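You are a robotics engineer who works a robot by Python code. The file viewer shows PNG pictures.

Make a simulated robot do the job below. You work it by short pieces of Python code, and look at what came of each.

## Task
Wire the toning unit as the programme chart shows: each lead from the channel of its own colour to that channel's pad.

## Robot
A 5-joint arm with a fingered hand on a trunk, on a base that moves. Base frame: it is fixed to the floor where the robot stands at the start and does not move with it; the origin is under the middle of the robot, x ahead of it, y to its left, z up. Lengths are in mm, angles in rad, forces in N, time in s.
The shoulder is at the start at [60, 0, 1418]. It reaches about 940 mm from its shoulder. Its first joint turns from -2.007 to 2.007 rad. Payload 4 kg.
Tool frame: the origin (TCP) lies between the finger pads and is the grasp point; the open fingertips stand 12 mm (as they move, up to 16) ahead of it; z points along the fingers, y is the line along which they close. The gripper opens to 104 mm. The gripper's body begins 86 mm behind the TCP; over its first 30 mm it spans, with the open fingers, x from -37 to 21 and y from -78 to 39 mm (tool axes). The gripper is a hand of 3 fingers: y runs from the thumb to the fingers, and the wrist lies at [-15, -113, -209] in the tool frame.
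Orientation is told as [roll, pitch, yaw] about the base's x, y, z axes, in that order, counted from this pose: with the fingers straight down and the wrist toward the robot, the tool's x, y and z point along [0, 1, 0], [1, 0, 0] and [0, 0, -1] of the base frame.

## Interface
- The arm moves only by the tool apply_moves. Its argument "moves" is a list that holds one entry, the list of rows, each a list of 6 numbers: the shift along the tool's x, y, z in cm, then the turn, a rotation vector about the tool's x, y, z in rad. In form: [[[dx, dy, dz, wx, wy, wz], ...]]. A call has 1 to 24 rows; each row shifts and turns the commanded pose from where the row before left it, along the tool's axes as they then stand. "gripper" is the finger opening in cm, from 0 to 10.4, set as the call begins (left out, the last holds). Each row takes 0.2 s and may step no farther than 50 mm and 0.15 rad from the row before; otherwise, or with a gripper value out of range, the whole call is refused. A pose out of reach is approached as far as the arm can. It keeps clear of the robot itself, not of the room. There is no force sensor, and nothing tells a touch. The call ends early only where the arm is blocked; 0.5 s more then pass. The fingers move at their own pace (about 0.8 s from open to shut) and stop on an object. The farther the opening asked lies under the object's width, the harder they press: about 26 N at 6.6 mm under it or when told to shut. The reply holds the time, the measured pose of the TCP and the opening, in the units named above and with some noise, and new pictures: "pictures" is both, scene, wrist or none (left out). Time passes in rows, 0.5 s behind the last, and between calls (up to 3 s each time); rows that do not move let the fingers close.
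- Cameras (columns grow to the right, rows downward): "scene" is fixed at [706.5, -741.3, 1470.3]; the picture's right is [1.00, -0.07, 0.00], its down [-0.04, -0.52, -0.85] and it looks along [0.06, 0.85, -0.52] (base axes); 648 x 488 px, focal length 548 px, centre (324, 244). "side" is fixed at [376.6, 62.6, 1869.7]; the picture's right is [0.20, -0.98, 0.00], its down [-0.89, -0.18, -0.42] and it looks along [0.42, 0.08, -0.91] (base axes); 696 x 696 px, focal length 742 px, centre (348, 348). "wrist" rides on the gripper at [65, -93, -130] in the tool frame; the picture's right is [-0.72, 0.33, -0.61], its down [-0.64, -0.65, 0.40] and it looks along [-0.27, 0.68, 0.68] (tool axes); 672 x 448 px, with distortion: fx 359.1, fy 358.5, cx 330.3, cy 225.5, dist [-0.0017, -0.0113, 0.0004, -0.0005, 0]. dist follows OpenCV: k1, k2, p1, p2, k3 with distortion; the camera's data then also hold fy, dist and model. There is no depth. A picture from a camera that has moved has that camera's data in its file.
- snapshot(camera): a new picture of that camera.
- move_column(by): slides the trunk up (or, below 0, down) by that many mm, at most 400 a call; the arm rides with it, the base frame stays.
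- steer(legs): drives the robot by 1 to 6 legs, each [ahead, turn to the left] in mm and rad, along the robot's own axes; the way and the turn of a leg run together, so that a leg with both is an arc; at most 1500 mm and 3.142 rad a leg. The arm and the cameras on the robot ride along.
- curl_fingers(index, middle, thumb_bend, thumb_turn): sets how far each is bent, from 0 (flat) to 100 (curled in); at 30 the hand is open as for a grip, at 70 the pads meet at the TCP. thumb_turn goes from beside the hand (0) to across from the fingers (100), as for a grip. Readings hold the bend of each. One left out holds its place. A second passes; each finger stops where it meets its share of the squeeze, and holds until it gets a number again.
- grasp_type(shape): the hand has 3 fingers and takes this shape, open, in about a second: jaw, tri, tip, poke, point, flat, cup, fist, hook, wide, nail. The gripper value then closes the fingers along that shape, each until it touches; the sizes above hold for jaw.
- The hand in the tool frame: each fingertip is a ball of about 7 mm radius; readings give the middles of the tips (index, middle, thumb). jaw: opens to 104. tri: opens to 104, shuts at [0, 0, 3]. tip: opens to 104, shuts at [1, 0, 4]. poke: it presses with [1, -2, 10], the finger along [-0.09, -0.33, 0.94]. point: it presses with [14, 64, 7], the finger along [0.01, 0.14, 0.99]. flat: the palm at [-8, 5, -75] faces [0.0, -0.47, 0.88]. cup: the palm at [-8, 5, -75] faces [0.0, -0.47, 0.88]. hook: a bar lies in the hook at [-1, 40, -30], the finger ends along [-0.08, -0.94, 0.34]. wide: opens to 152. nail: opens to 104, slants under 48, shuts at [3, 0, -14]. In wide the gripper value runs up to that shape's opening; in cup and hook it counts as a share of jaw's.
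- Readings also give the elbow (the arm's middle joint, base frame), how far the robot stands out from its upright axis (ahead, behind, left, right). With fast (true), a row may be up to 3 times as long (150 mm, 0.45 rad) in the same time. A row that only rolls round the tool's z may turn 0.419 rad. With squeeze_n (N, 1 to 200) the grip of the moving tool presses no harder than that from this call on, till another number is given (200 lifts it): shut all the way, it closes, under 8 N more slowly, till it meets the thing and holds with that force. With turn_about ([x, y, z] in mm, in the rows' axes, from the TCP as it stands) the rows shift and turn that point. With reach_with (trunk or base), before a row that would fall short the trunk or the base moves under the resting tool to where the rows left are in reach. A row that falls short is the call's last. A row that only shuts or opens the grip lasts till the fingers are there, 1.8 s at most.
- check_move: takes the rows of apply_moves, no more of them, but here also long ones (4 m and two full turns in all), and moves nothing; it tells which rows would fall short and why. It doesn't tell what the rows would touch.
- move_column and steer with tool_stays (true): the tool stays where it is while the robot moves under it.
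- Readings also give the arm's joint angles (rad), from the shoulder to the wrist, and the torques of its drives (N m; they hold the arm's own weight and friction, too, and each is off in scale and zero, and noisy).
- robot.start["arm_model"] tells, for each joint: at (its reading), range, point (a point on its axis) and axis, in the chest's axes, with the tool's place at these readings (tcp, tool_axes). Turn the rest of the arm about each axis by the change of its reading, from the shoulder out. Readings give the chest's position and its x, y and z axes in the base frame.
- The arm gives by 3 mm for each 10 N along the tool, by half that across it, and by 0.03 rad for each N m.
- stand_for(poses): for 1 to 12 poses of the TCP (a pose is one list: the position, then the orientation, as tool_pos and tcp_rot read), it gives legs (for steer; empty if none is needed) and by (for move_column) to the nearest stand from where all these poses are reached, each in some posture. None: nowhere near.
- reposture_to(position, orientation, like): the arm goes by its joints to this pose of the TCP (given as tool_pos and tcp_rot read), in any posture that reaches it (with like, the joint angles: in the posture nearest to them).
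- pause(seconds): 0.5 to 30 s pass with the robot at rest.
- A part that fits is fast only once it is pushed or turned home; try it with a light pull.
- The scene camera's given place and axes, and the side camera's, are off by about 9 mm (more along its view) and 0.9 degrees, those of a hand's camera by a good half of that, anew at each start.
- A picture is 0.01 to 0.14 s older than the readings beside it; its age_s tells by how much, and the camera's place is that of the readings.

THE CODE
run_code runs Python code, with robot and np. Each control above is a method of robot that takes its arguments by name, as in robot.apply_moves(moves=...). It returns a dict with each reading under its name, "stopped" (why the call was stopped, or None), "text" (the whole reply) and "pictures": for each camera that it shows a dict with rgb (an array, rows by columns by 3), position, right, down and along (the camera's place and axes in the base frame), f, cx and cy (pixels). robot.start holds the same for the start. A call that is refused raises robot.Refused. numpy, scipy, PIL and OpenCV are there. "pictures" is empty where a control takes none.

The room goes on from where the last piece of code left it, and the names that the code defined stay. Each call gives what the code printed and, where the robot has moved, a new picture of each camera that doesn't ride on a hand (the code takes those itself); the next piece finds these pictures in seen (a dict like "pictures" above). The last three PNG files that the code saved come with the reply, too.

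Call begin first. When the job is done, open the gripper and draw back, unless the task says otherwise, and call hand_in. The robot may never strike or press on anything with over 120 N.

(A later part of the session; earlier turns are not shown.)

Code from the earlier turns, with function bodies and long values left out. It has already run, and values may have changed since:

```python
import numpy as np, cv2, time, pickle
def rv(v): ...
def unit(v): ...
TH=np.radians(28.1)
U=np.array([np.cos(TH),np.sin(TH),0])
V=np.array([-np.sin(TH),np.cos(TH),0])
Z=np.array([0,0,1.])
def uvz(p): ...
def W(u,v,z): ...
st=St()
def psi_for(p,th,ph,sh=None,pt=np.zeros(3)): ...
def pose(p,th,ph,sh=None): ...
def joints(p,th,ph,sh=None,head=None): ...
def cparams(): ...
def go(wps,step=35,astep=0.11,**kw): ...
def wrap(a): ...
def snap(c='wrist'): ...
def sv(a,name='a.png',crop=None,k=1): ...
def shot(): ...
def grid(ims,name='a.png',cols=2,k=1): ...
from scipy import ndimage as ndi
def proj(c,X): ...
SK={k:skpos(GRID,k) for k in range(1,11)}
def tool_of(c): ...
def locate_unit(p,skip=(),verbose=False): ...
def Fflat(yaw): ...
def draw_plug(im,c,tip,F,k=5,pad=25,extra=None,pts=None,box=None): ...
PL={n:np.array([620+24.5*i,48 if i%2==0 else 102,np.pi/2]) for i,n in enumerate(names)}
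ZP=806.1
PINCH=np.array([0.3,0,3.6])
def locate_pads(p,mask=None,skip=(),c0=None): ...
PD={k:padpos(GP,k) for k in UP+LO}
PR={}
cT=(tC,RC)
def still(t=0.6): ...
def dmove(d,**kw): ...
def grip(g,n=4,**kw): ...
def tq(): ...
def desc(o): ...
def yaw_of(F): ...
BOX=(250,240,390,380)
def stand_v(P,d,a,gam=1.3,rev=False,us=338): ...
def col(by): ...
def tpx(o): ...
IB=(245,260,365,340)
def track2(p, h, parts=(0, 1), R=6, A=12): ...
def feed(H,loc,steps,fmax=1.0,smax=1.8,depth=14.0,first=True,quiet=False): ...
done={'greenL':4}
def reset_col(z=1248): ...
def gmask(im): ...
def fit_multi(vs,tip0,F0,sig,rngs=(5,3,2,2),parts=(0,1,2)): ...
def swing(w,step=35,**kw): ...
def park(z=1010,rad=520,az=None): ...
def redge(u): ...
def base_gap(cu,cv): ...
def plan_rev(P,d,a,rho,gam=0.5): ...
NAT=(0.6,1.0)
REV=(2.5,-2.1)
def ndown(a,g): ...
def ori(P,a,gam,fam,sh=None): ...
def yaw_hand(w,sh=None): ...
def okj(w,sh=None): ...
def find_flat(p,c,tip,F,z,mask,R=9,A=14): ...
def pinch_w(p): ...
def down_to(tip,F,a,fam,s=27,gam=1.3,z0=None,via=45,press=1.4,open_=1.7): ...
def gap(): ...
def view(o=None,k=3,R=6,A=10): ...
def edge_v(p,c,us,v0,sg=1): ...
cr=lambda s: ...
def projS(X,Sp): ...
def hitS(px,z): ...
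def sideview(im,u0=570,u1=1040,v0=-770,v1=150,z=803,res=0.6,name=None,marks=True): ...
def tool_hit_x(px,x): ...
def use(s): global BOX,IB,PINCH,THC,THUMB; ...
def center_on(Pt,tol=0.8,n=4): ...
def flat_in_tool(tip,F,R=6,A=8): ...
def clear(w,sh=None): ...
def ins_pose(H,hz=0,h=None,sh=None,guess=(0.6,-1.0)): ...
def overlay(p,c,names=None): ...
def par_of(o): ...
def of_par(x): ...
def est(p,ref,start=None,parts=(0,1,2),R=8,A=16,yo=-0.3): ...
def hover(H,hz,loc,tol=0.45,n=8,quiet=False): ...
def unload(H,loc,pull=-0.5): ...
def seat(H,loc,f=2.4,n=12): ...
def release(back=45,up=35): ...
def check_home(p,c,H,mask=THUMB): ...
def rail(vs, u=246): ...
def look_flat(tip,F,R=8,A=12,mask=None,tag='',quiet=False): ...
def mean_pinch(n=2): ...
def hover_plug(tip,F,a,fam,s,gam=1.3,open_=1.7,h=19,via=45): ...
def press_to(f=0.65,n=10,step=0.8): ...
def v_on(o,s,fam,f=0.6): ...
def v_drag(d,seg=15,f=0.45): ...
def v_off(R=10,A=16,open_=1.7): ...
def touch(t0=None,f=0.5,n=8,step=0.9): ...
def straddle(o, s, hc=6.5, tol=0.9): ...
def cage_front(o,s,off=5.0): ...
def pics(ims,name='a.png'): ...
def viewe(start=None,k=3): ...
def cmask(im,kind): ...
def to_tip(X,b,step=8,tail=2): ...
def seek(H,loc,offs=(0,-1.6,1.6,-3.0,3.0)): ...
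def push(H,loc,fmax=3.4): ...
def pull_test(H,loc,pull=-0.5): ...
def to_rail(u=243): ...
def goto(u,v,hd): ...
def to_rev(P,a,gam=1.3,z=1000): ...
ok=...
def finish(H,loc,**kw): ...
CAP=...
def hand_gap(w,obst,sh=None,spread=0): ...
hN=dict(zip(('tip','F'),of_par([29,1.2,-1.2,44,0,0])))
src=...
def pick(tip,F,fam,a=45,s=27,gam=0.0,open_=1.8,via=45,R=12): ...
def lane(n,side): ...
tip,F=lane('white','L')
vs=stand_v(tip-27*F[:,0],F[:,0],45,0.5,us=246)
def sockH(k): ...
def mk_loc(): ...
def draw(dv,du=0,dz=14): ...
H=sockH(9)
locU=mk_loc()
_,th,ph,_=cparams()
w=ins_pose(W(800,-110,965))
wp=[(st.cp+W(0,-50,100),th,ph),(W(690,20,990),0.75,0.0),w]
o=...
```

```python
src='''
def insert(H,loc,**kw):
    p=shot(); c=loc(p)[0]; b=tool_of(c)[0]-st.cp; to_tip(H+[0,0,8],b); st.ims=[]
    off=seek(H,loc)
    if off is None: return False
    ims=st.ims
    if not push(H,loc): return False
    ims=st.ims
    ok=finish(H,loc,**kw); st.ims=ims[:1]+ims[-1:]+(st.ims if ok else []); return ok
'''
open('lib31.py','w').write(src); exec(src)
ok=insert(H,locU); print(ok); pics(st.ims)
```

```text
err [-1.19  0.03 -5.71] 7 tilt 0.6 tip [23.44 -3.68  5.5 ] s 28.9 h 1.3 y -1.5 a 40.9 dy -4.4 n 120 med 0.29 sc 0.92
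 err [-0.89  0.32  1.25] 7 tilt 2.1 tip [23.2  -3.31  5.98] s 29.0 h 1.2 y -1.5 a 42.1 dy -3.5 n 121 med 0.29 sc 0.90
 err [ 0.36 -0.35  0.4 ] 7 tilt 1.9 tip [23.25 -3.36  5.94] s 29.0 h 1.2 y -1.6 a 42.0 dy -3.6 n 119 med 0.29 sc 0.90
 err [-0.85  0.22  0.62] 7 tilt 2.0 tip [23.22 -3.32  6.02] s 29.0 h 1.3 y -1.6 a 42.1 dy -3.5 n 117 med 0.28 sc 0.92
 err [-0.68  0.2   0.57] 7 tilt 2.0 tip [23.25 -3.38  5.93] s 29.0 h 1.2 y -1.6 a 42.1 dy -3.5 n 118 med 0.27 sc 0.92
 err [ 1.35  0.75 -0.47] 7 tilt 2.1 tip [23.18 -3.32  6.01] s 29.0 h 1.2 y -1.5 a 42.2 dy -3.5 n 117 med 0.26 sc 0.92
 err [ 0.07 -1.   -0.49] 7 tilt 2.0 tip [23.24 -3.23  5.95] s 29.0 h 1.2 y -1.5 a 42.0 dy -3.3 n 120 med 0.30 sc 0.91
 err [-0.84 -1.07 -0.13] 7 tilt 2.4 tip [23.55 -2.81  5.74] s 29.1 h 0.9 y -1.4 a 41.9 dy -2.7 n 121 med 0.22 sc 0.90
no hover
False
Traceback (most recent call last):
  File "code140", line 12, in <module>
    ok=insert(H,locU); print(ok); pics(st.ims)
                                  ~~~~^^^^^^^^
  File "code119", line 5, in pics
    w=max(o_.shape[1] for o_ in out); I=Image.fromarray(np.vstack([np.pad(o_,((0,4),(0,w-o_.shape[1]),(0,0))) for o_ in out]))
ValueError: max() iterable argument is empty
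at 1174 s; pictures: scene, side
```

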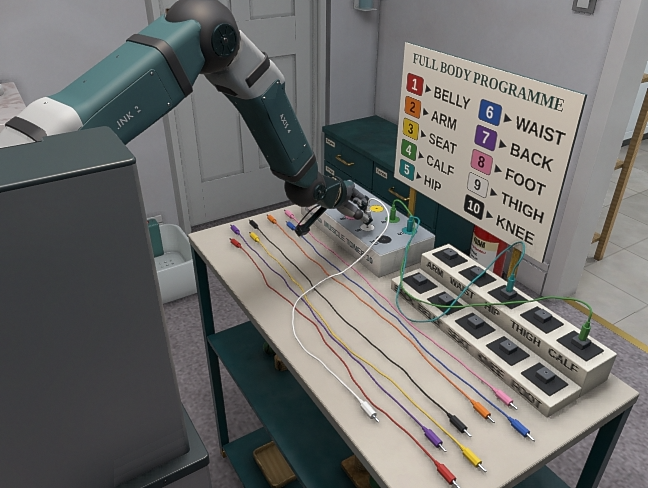

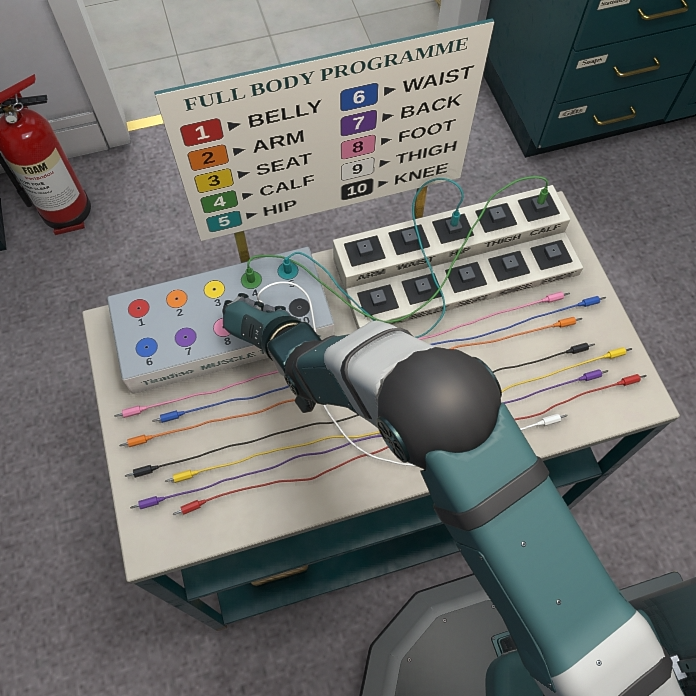

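```python
src='''
def hover(H,hz,loc,tol=0.45,n=16,quiet=True):
    cur=st.h; L=[]
    for i in range(n):
        p=shot(); c,k,_=loc(p); Pt,Rt=tool_of(c); o=est(p,st.ref,cur); T_=Pt+Rt@o['tip']; e=H+[0,0,hz]-T_
        tilt=np.degrees(np.arccos(-(Rt@o['F'][:,0])[2])); L.append('%.1f'%np.linalg.norm(e[:2]))
        msg='hover %s err %s n%d tilt %.1f %s sc %.2f'%(' '.join(L),uvz(e).round(1),k,tilt,desc(o).split('] ')[1],o['sc'])
        if o['sc']<0.6 or o['med']>0.5 or k==0: print('poor fit',msg); st.now=o; st.ims.append(draw_plug(p['rgb'],cT,o['tip'],o['F'],k=3,box=IB,extra=proj(c,H))); return p,c,None
        cur=o
        if np.linalg.norm(e[:2])<tol+0.03*i and abs(e[2])<1.3 and tilt<2.6: st.now=st.h=o; print(msg); return p,c,-e[2]+hz
        if tilt>1.8 and i in(0,3,7):
            w=ins_pose(H+[0,0,hz],h=o); go([(w[0]-(Pt-st.cp),w[1],w[2])],step=6,tail=2)
        else: dmove(e*(1 if np.linalg.norm(e)>1.5 else 0.6),step=6,tail=2)
    st.now=st.h=o; print(msg); return p,c,None
_pics=pics
def pics(ims,name='a.png'):
    if len(ims): _pics(ims,name)
'''
open('lib32.py','w').write(src); exec(src)
ok=insert(H,locU); print(ok); pics(st.ims)
```

```text
hover 1.3 1.0 0.1 err [ 0.1  0.1 -0.1] n7 tilt 0.4 s 29.1 h 1.0 y -1.4 a 41.7 dy -2.9 n 122 med 0.20 sc 0.93
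off 0.0: depth 3.0 force 0.28 slip [-0. -0. -0.] steps 5
push 4.6/0.5 5.7/0.4 5.9/0.5 7.0/0.4 7.8/0.5 8.4/0.9 8.5/1.1 9.1/1.1 9.5/1.5 10.0/1.7 10.7/1.5 10.9/1.9 11.1/2.1 11.2/2.5 13.8/1.8 15.2/1.7 15.6/1.9 15.7/2.3 15.8/2.5 slip [ 0.1 -0.4  0.5] xy [-0.1  0.7]
pull -0.77 hand depth 13.3 5
depth 13.6 tilt 1.3 n 103 med 0.42
depth 13.7 tilt 0.2 n 65 med 0.09
True
at 1201 s; pictures: scene, side, a.png
```

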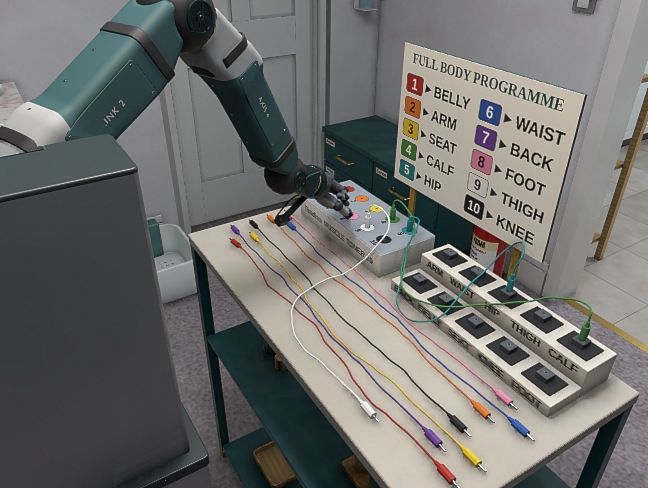

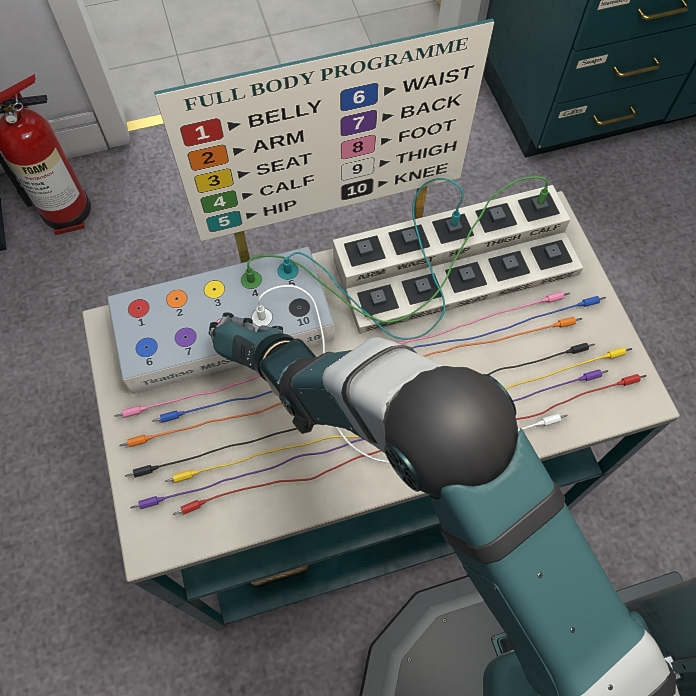

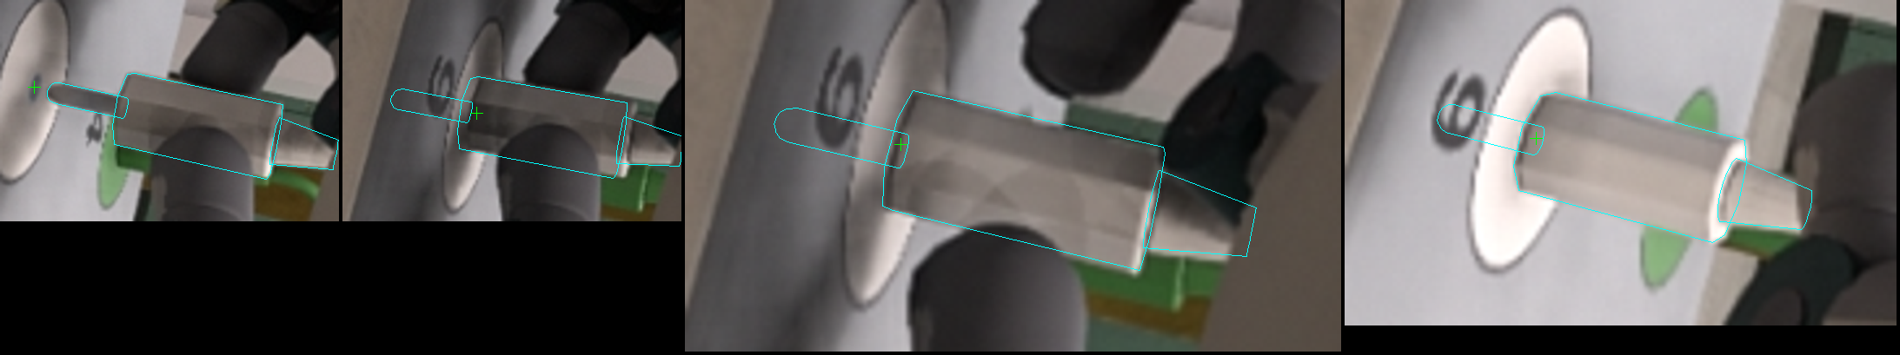

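```python
done['whiteL']=9
def away(az=35,z=1040):
    _,th,ph,_=cparams(); go([(st.cp+W(-60,0,75),th,ph)]); park(z=z,az=TH+np.radians(az))
def from_side(pt,pr):
    a,b=hitS(pt,ZP),hitS(pr,ZP); return W(a[0],a[1],ZP),Fflat(np.arctan2(a[1]-b[1],a[0]-b[0]))
def rev_stand(tip,F,a=45,gapmin=312):
    P=tip-27*F[:,0]+[0,0,2]
    for rho in range(560,660,5):
        b=plan_rev(P,F[:,0],a,rho)
        if base_gap(*b[:2])>=gapmin: break
    print('stand',np.round(b),'rho',rho,'gap %.0f'%base_gap(*b[:2])); return b
away(az=45); im=snap('side'); sideview(im,590,720,-720,-440,z=806,res=0.25,name='b.png')
tip,F=from_side((567,417),(538,423.5)); print(uvz(tip),np.degrees(yaw_of(F)))
F=Fflat(np.radians(-90)); b=rev_stand(tip,F); goto(*b); reset_col(1170)
```

```text
[ 635.41 -560.37  806.1 ] -94.02471881992768
stand [ 286. -820.   43.] rho 575 gap 314
base [ 243.99 -869.97 1154.3 ] head 89.8 []
base [ 286.58 -819.93 1153.9 ] head 50.2 []
at 1212 s; pictures: scene, side, b.png
```

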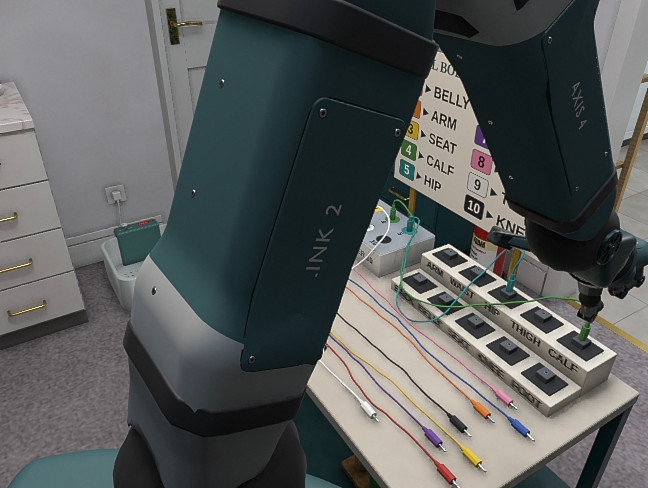

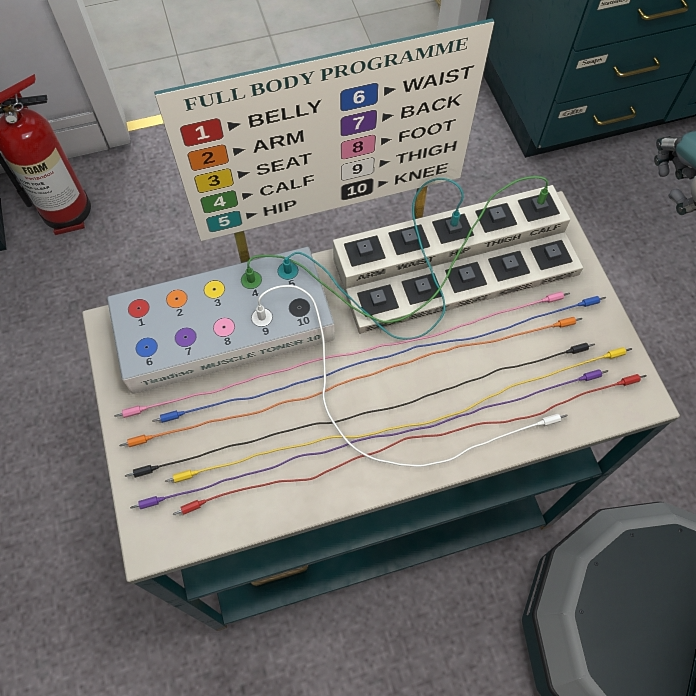

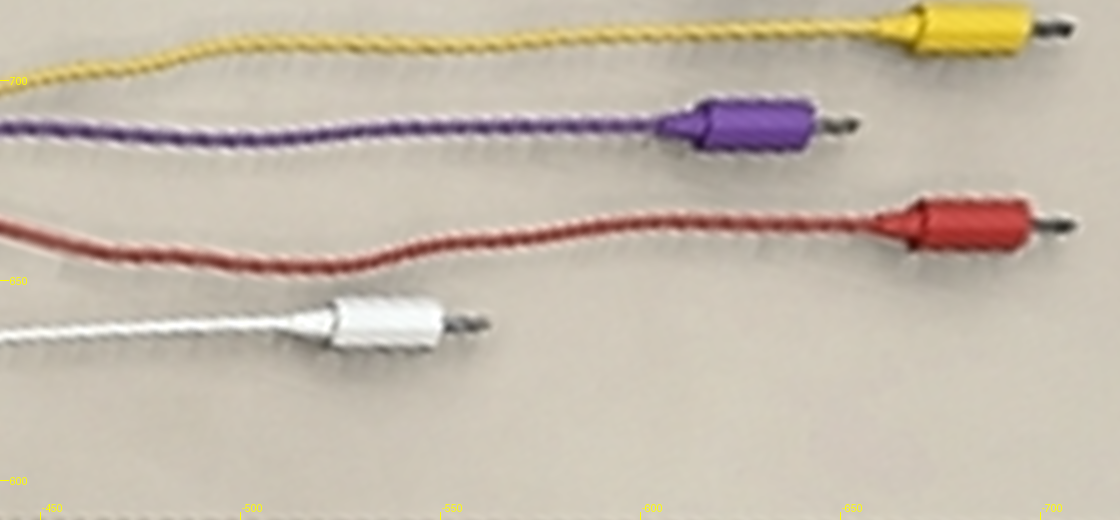

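```python
src='''
def shove(o,d,s=27,h=5.2):
    col(o['e'][2]+h); grip(1.45,3); L=np.linalg.norm(d)
    dmove(d*(1+1.3/L),step=3,tail=2); dmove(-d*1.3/L,tail=0); grip(1.8,3); col(2.5); still(0.5)
    return look_flat(o['tip']+d,o['F'],R=7,A=16,tag='shoved')
def pick(tip,F,fam,a=45,s=27,gam=0.0,open_=1.8,via=45,shift=None):
    st.ims=[]; o=hover_plug(tip,F,a,fam,s=s,gam=gam,open_=open_,h=18,via=via)
    if o is None or o['sc']<0.62 or o['med']>0.5: print('not found'); return False
    sk=np.degrees(wrap(yaw_of(o['F'])-np.radians(yaw_hand((st.cp,)+tuple(cparams()[1:3])))))
    if abs(sk)>14: print('skew',sk); st.pk=o; return False
    o=straddle(o,s,hc=7.5)
    if o is None: return False
    st.ims=st.ims[:1]
    if shift is not None:
        o=shove(o,shift,s); keep=st.ims
        if o['sc']<0.62: return False
        o=straddle(o,s,hc=6); st.ims=st.ims[:2]
        if o is None: return False
    return take(o)
def take(o):
    t0=tq(); col(o['e'][2]+4.5); L=[]
    for i in range(9):
        col(-0.9); dt=(tq()-t0)[3]; L.append('%.1f/%.2f'%((st.p+st.R@PINCH)[2]-ZP,dt))
        if abs(dt)>0.7: break
    print('touch',' '.join(L)); o=look_flat(o['tip'],o['F'],R=6,A=12,tag='down'); st.ref=st.h; st.pk=o
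    if o['sc']<0.6 or par_of(st.h)[1]>3.3: print('too high or lost'); return False
    grip(0,8,squeeze_n=5); col(3); col(6); o=viewe()
    if o['sc']<0.7 or gap()<20.5: print('no hold'); return False
    grip(0,8,squeeze_n=200); st.ref=st.h; still(3.0); o=viewe(); st.ref=st.h
    return o['sc']>0.7 and gap()>19.5 and par_of(o)[1]<2.4
'''
open('lib33.py','w').write(src); exec(src)
tip=W(639,-563,ZP); F=Fflat(np.radians(-90)); P=tip-27*F[:,0]
park(z=1030,az=TH+np.radians(38)); to_rev(P,45,0,z=960)
print(pick(tip,F,REV,shift=-14*U)); pics(st.ims)
```

```text
skew 1.3 ok True
seen [ 638.9 -562.8] yaw -90.7 s 26.5 h 17.4 y 10.0 a 45.0 dy -1.6 n 97 med 0.19 sc 0.82
shoved [ 624.8 -564.8] yaw -91.7 s 27.4 h 9.1 y -1.4 a 44.9 dy 1.7 n 106 med 0.16 sc 0.90
touch 5.0/0.07 4.1/-0.09 2.4/-0.20 2.8/-0.34 2.7/-0.29 2.6/-1.41
down [ 623.7 -566. ] yaw -99.4 s 29.9 h 2.4 y -2.4 a 44.9 dy 9.4 n 123 med 0.18 sc 0.72
  gap 24.2 s 29.7 h 1.4 y -1.1 a 43.5 dy 5.7 n 121 med 0.24 sc 0.97 [3.4, 11.0, -13.1] [2.9, -13.2, -15.0]
  gap 22.7 s 29.9 h 0.9 y -1.5 a 42.9 dy -1.0 n 120 med 0.17 sc 0.98 [4.0, 10.0, -13.4] [3.1, -12.7, -15.9]
True
at 1247 s; pictures: scene, side, a.png
```

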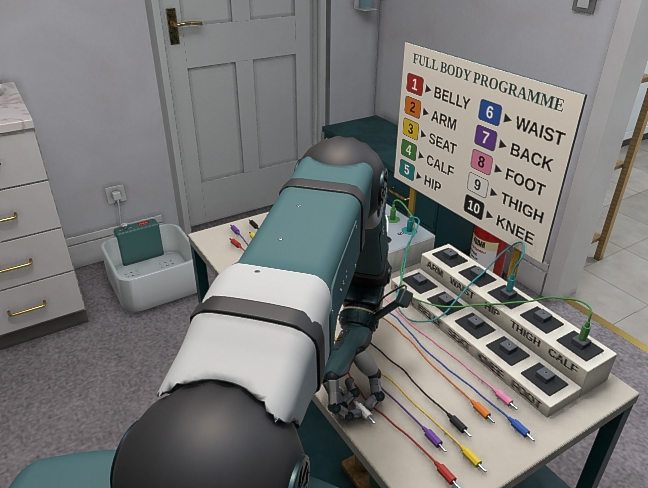

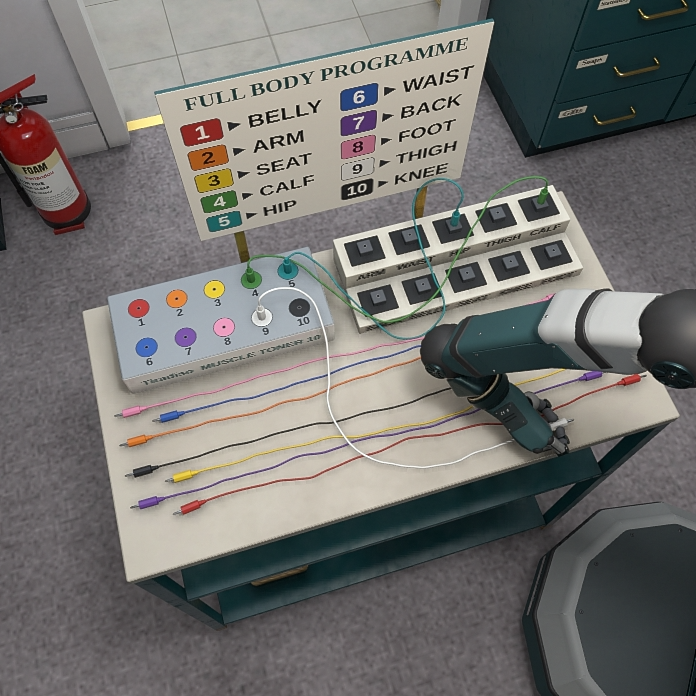

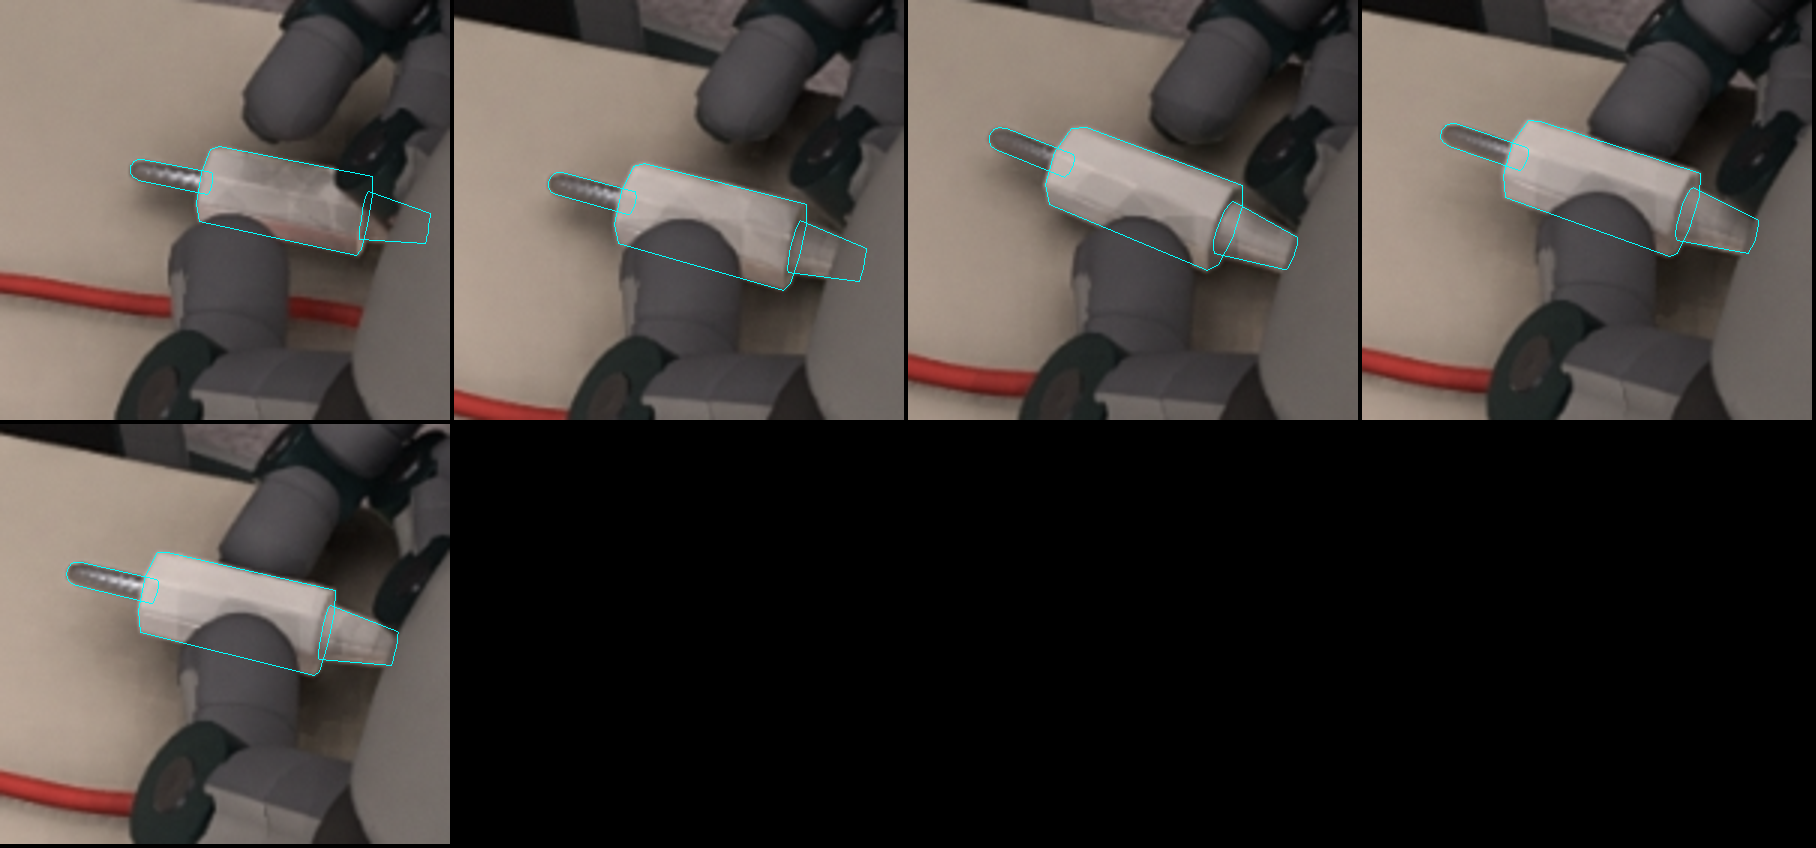

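```python
src='''
def carry_rev(H,hz=70,mids=None,end=None):
    w=ins_pose(H,-14); j=joints(*w); print('psi %.0f'%np.degrees(psi_for(*w)-TH),okj(w),j and round(j['D']),clear(w))
    _,th,ph,_=cparams(); a=uvz(st.cp); h=uvz(H); e=np.array([min(h[0]-90,850),h[1]*0.8+a[1]*0.2]) if end is None else np.array(end); f=lambda t,z: W(*(a[:2]+(e-a[:2])*t),z)
    wp=[(f(0.08,885),th,ph),(f(0.35,975),2.0,-1.9),(f(0.7,1000),1.3,-1.5),(f(1,1000),w[1],w[2])]
    if not all(okj(x) for x in wp): print([okj(x) for x in wp]); return False
    go(wp,step=15,astep=0.07,tail=2); st.ims=[]; o=viewe(); return o['sc']>0.7 and not st.bad
def above(H,off=W(0,0,0),hs=(80,30)):
    ims=[]
    for h in hs: go([ins_pose(H+off,h)],step=12,tail=2); o=viewe(); ims.append(o['img'])
    grid(ims,'b.png',k=1.4); return ims
'''
open('lib34.py','w').write(src); exec(src)
H=PD['THIGH']
if carry_rev(H): vw=above(H,hs=(95,60))
```

```text
psi 19 True 528 umax 1015 zmin body 927 cam [ 824. -591.  922.] wrist [ 809. -611. 1036.]
  gap 22.7 s 30.0 h 0.9 y -1.5 a 43.4 dy -1.2 n 124 med 0.24 sc 0.94 [4.0, 10.0, -13.4] [3.1, -12.7, -15.9]
  gap 22.7 s 30.0 h 0.9 y -1.5 a 43.1 dy -1.2 n 119 med 0.27 sc 0.98 [4.0, 10.0, -13.4] [3.1, -12.7, -15.9]
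  gap 22.7 s 30.0 h 0.9 y -1.6 a 42.9 dy -1.2 n 120 med 0.23 sc 0.98 [4.0, 10.0, -13.4] [3.1, -12.7, -15.9]
at 1261 s; pictures: scene, side, b.png
```

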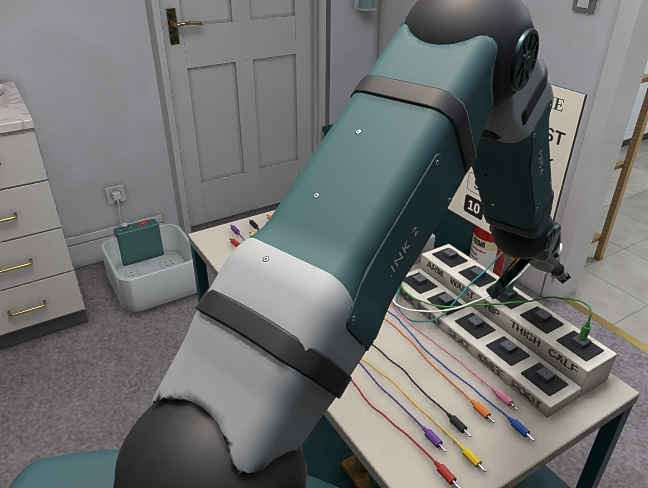

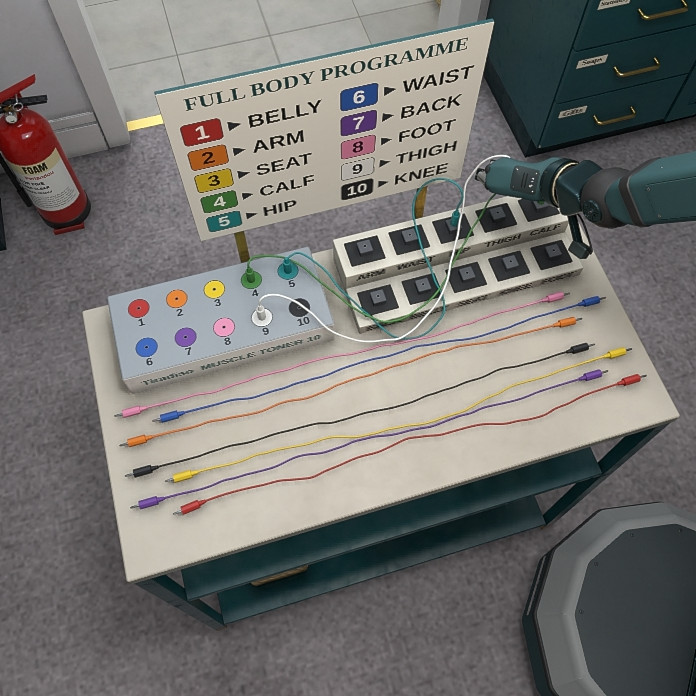

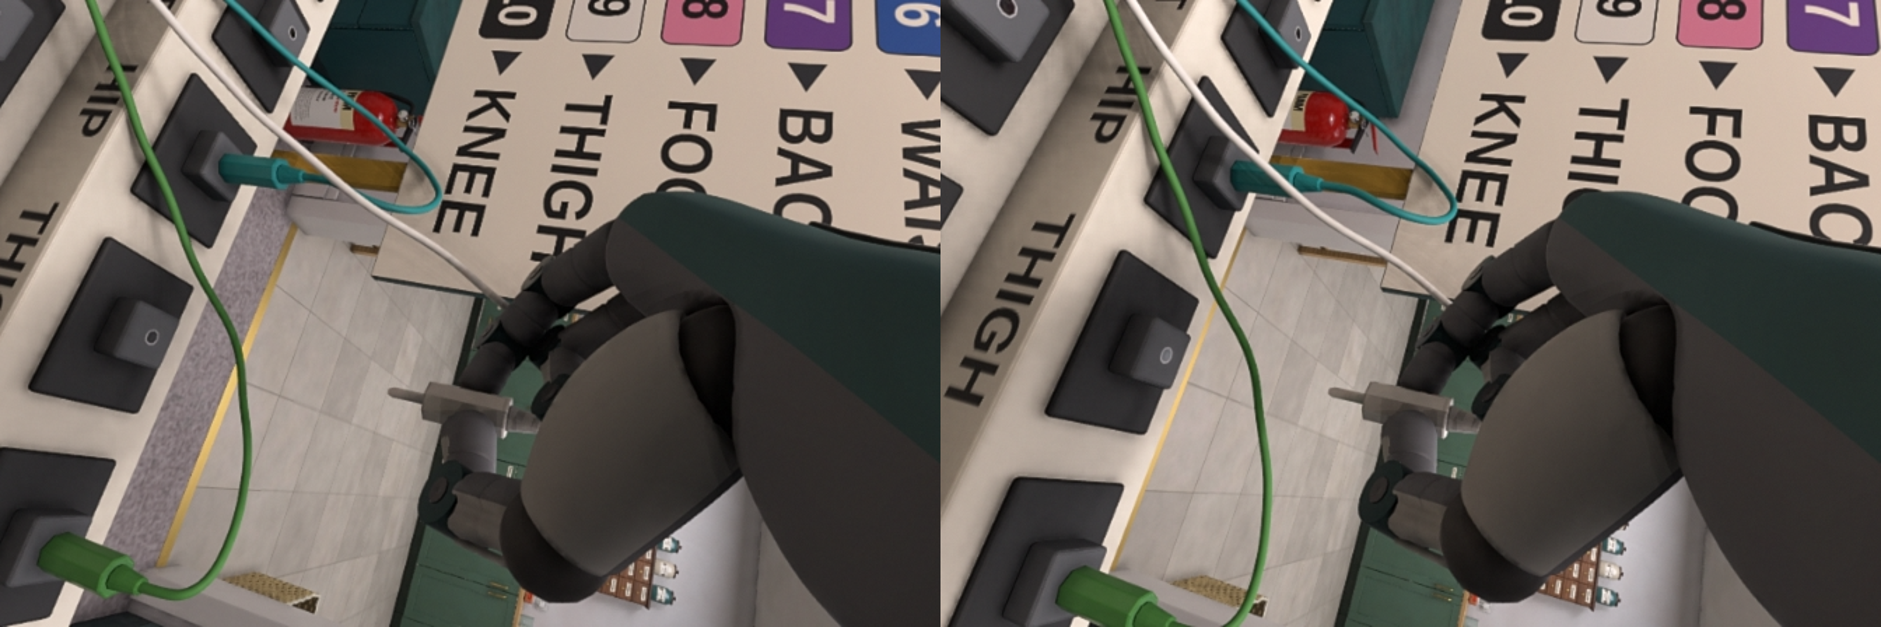

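```python
src='''
HUE={'green':(45,68,90),'teal':(82,96,90),'red':(174,184,120),'orange':(7,16,130),'yellow':(20,30,130),'blue':(105,118,100),'purple':(128,143,80),'pink':(160,173,60)}
def cmask(im,kind):
    h=cv2.cvtColor(im,cv2.COLOR_RGB2HSV).astype(int); a,b,s=HUE[kind]; H_=h[...,0]
    return (((H_>=a)&(H_<=b))|((H_+180>=a)&(H_+180<=b)))&(h[...,1]>s)&(h[...,2]>30)
def tri(vw,loc,H,kinds):
    cs=[loc(p)[0] for p in vw]; us=np.arange(-50,41,1.0); zs=np.arange(-4,80,1.0); a,b=np.meshgrid(us,zs)
    for k in kinds:
        ms=[ndi.gaussian_filter(cmask(p['rgb'],k).astype(float),0.8) for p in vw]; out=[]
        for v in (-40,-20,0,20,40):
            X=(H+a[...,None]*U+v*V+b[...,None]*Z).reshape(-1,3); s=np.ones(len(X))
            for c,m in zip(cs,ms): q=proj(c,X); s*=ndi.map_coordinates(m,[q[:,1],q[:,0]],order=1)
            lab,n=ndi.label(s.reshape(a.shape)>0.45)
            out.append('v%d:'%v+','.join('(%.0f,%.0f)'%(a[lab==i].mean(),b[lab==i].mean()) for i in range(1,n+1) if (lab==i).sum()>=3))
        print(k,' '.join(out))
'''
open('lib35.py','w').write(src); exec(src)
tri(vw,locate_pads,H,['green'])
```

```text
green v-40:(23,44) v-20:(22,35) v0:(18,27) v20:(8,13) v40:(-11,3)
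at 1261 s; pictures: none, as the robot has not moved
```

```python
go([ins_pose(H+W(-5,0,0),40),ins_pose(H+W(-3,0,0),15)],step=8,tail=2); o=viewe(); sv(o['img'],'b.png',crop=(150,150,450,400),k=3)
locP=lambda p: locate_pads(p)
ok=insert(H,locP); print(ok); pics(st.ims)
```

```text
gap 22.7 s 30.0 h 0.9 y -1.6 a 42.8 dy -1.3 n 120 med 0.23 sc 0.93 [4.0, 10.0, -13.4] [3.1, -12.7, -15.9]
hover 0.3 1.2 2.0 0.7 1.5 2.0 1.4 1.6 1.9 0.9 0.4 err [-0.4 -0.   0.2] n187 tilt 1.5 s 29.9 h 0.8 y -1.6 a 41.9 dy -1.8 n 126 med 0.25 sc 0.93
off 0.0: depth 3.7 force -0.09 slip [ 0.1 -0.1  0.4] steps 5
push 4.3/0.4 5.2/0.5 5.2/0.6 5.5/0.6 7.8/0.5 8.0/0.7 8.1/1.1 8.8/1.4 8.8/1.3 9.1/1.7 9.7/1.9 9.9/2.0 10.1/2.3 10.9/2.3 11.1/2.7 12.5/2.5 12.7/2.5 13.2/2.8 16.2/1.9 17.3/2.3 17.4/2.3 17.4/2.7 slip [ 0.4 -0.   2.2] xy [-0.3  1. ]
pull -0.60 hand depth 13.7 199
depth 13.0 tilt 2.4 n 73 med 0.69
depth 12.9 tilt 0.8 n 59 med 0.06
True
at 1300 s; pictures: scene, side, b.png, a.png
```

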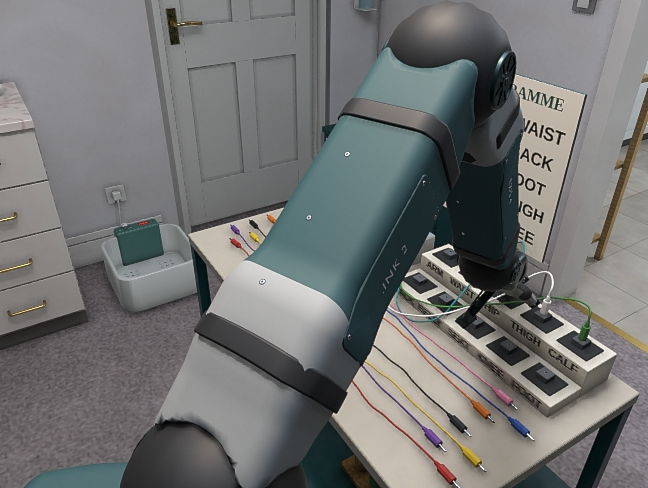

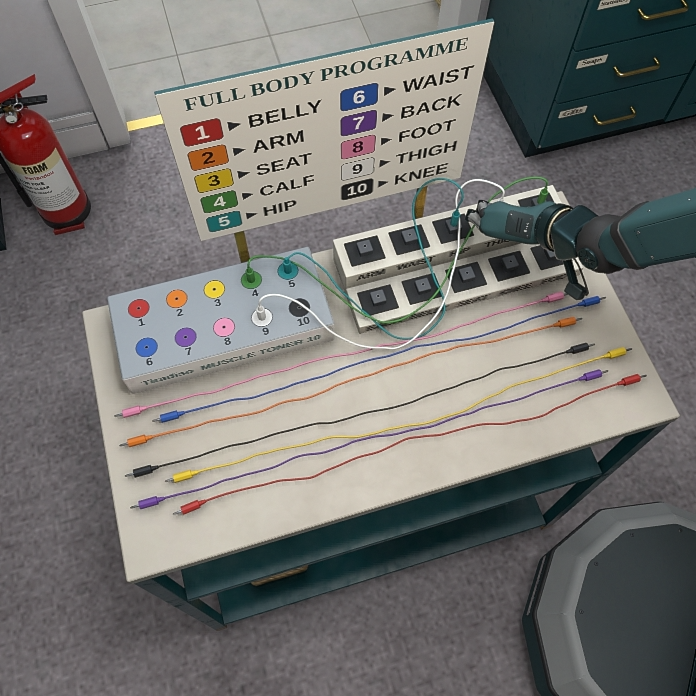

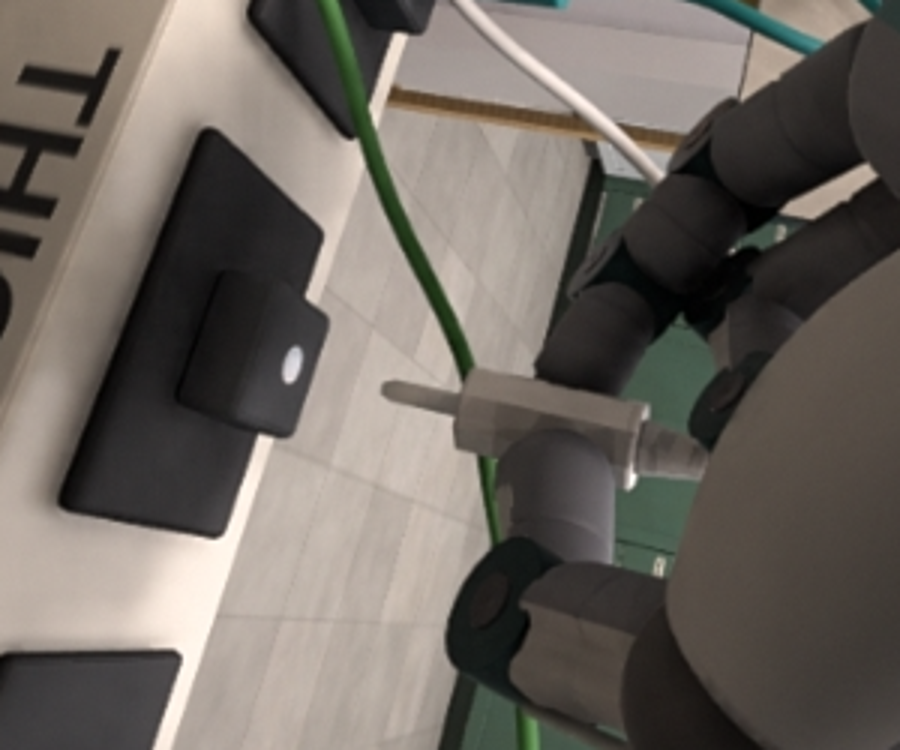

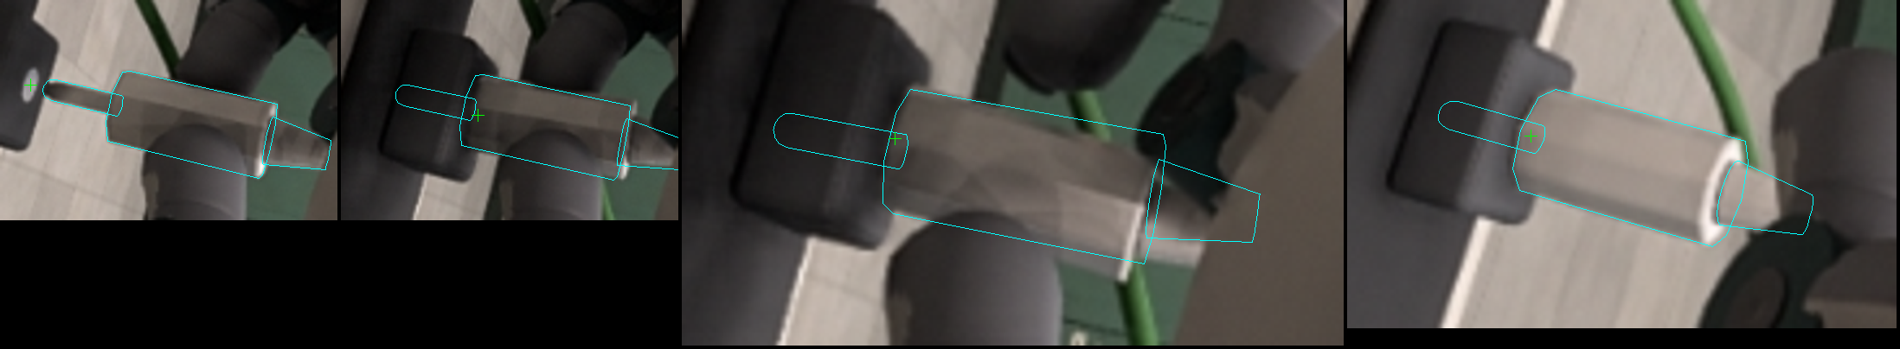

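```python
ims=[]
for d in (W(-12,-25,0),W(0,45,-10),W(10,-15,-12)):
    dmove(d,step=12,tail=3); p=shot(); c,k,e=locate_pads(p); print(k,round(e,2),uvz(tool_of(c)[0]-p['tp']))
    for nm in ('HIP','THIGH','CALF'):
        q=proj(c,PD[nm]+[0,0,15])[0]
        if 30<q[0]<640 and 25<q[1]<425: print(nm,end=' '); ims.append(check_home(p,c,PD[nm]))
pics(ims)
```

```text
305 0.23 [-0.38  0.4  -0.55]
HIP depth 14.3 tilt 0.3 n 78 med 0.14
THIGH depth 13.0 tilt 1.0 n 81 med 0.12
300 0.18 [ 0.75 -0.31  0.46]
HIP depth 14.1 tilt 0.6 n 63 med 0.15
THIGH depth 12.8 tilt 1.2 n 70 med 0.14
304 0.22 [ 2.06  0.06 -0.43]
HIP depth 13.9 tilt 0.7 n 70 med 0.34
THIGH depth 13.0 tilt 0.5 n 7 med 0.10
at 1304 s; pictures: scene, side, a.png
```

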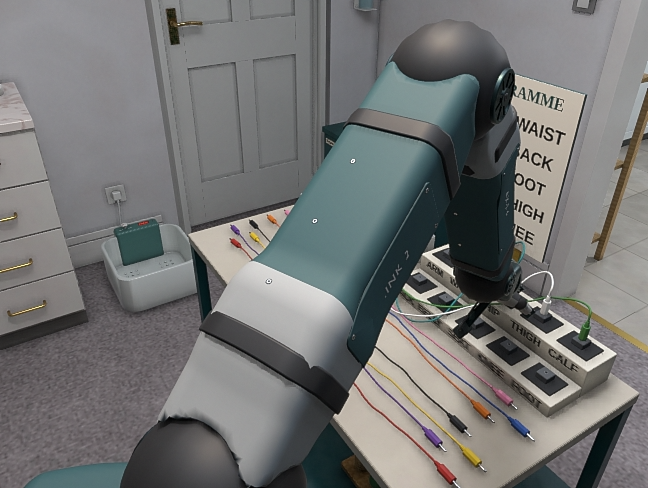

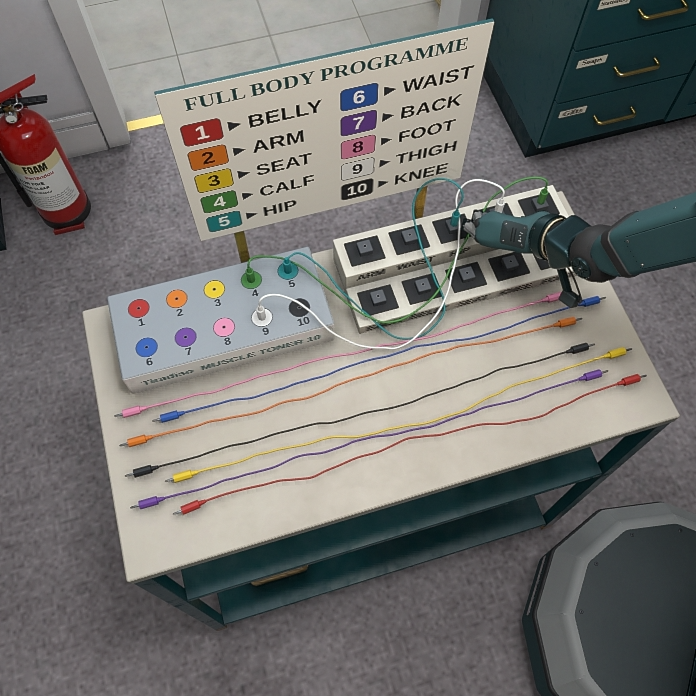

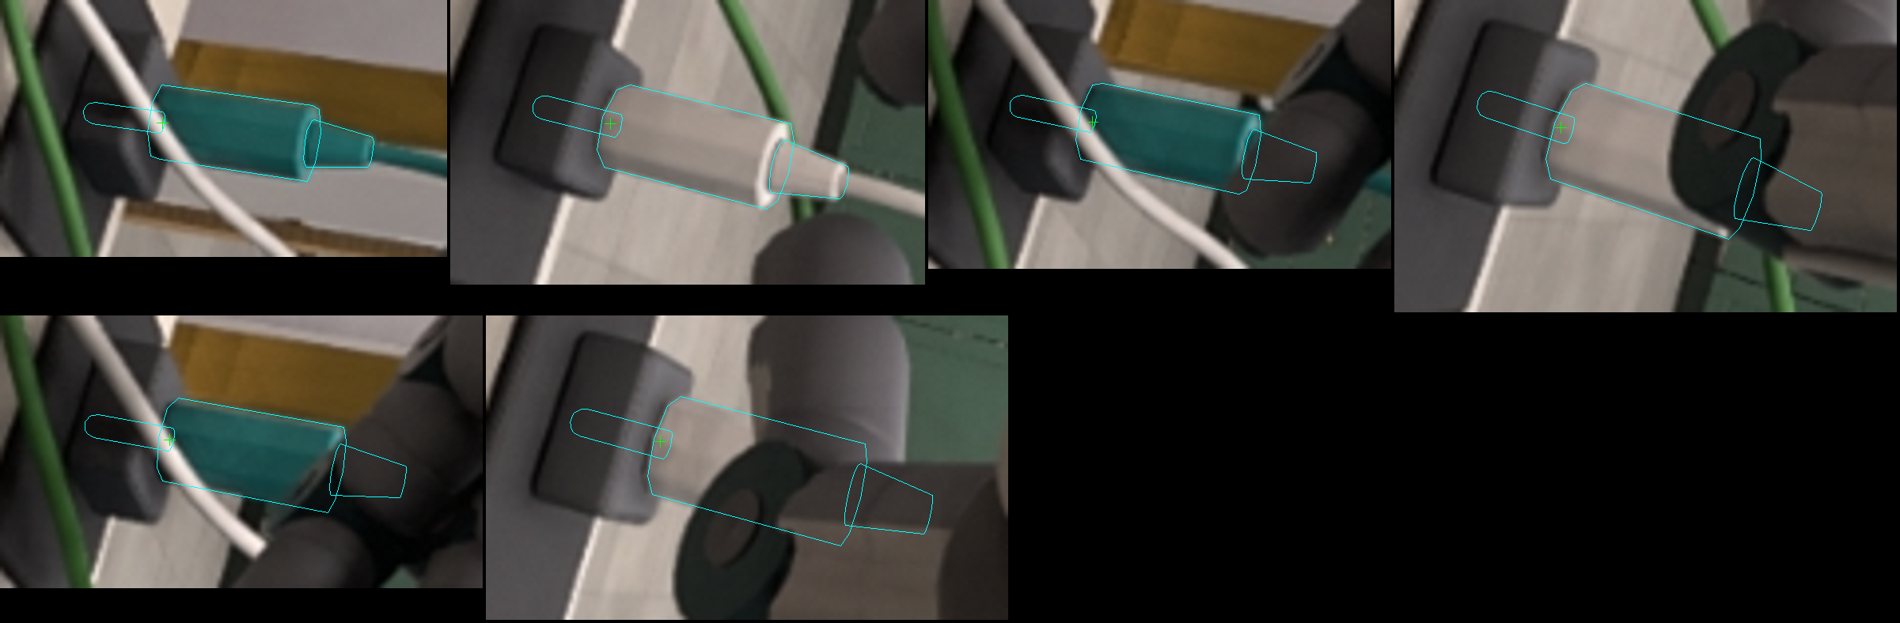

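```python
src='''
def seat(H,loc,f=2.2,n=14):
    L=[]
    for i in range(n):
        col(-1.0); p=shot(); c,k,_=loc(p); Pt,Rt=tool_of(c); dt=(tq()-st.t0)[3]; L.append('%.1f/%.1f'%((H-(Pt+Rt@st.now['tip']))[2],dt))
        if dt>f: break
    for i in range(16):
        col(1.0); dt=(tq()-st.t0)[3]
        if dt<0.55: break
    print('seat',' '.join(L),'left %.2f'%dt)
def finish(H,loc,**kw):
    if not pull_test(H,loc,pull=-0.4): return False
    seat(H,loc); p0=release(**kw); p=shot(); st.ims=[check_home(p,loc(p)[0],H)]; return True
def repress(H,loc,dep=13.0):
    st.h=dict(hN,n=0,med=0); st.h['tip'],st.h['F']=of_par([29,0,-0.6,44,0,0]); st.now=st.h
    w=ins_pose(H,-dep); hz_=unit(pose(*w)[1][:,2]*[1,1,0]); go([(w[0]-40*hz_+[0,0,25],w[1],w[2])],step=14,tail=2,gripper=2.0,squeeze_n=200)
    p=shot(); b=tool_of(loc(p)[0])[0]-st.cp; go([(w[0]-b-16*hz_+[0,0,2],w[1],w[2]),(w[0]-b,w[1],w[2])],step=6,tail=2)
    for i in range(6):
        p=shot(); c,k,_=loc(p); Pt,Rt=tool_of(c); e=H-[0,0,dep]-(Pt+Rt@st.h['tip'])
        if np.linalg.norm(e[:2])<0.9 and abs(e[2])<1.5: break
        dmove(e*0.7,tail=2)
    print('at',uvz(e),k); im=draw_plug(p['rgb'],cT,st.h['tip'],st.h['F'],k=3,box=BOX); st.t0=tq()
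    grip(0,8,squeeze_n=5); grip(0,6,squeeze_n=200); print(gap(),tq()-st.t0); seat(H,loc); release(); p=shot(); st.ims=[im,check_home(p,loc(p)[0],H)]
'''
open('lib36.py','w').write(src); exec(src)
repress(H,locP); pics(st.ims)
```

```text
at [ 0.76 -0.31  1.15] 203
21.1 [-1.31  1.55  0.68  0.34  0.06]
seat 13.9/0.5 13.9/0.9 14.2/1.1 14.2/1.5 14.3/1.5 14.6/1.6 14.8/2.2 left 0.29
depth 12.9 tilt 1.0 n 64 med 0.07
at 1322 s; pictures: scene, side, a.png
```

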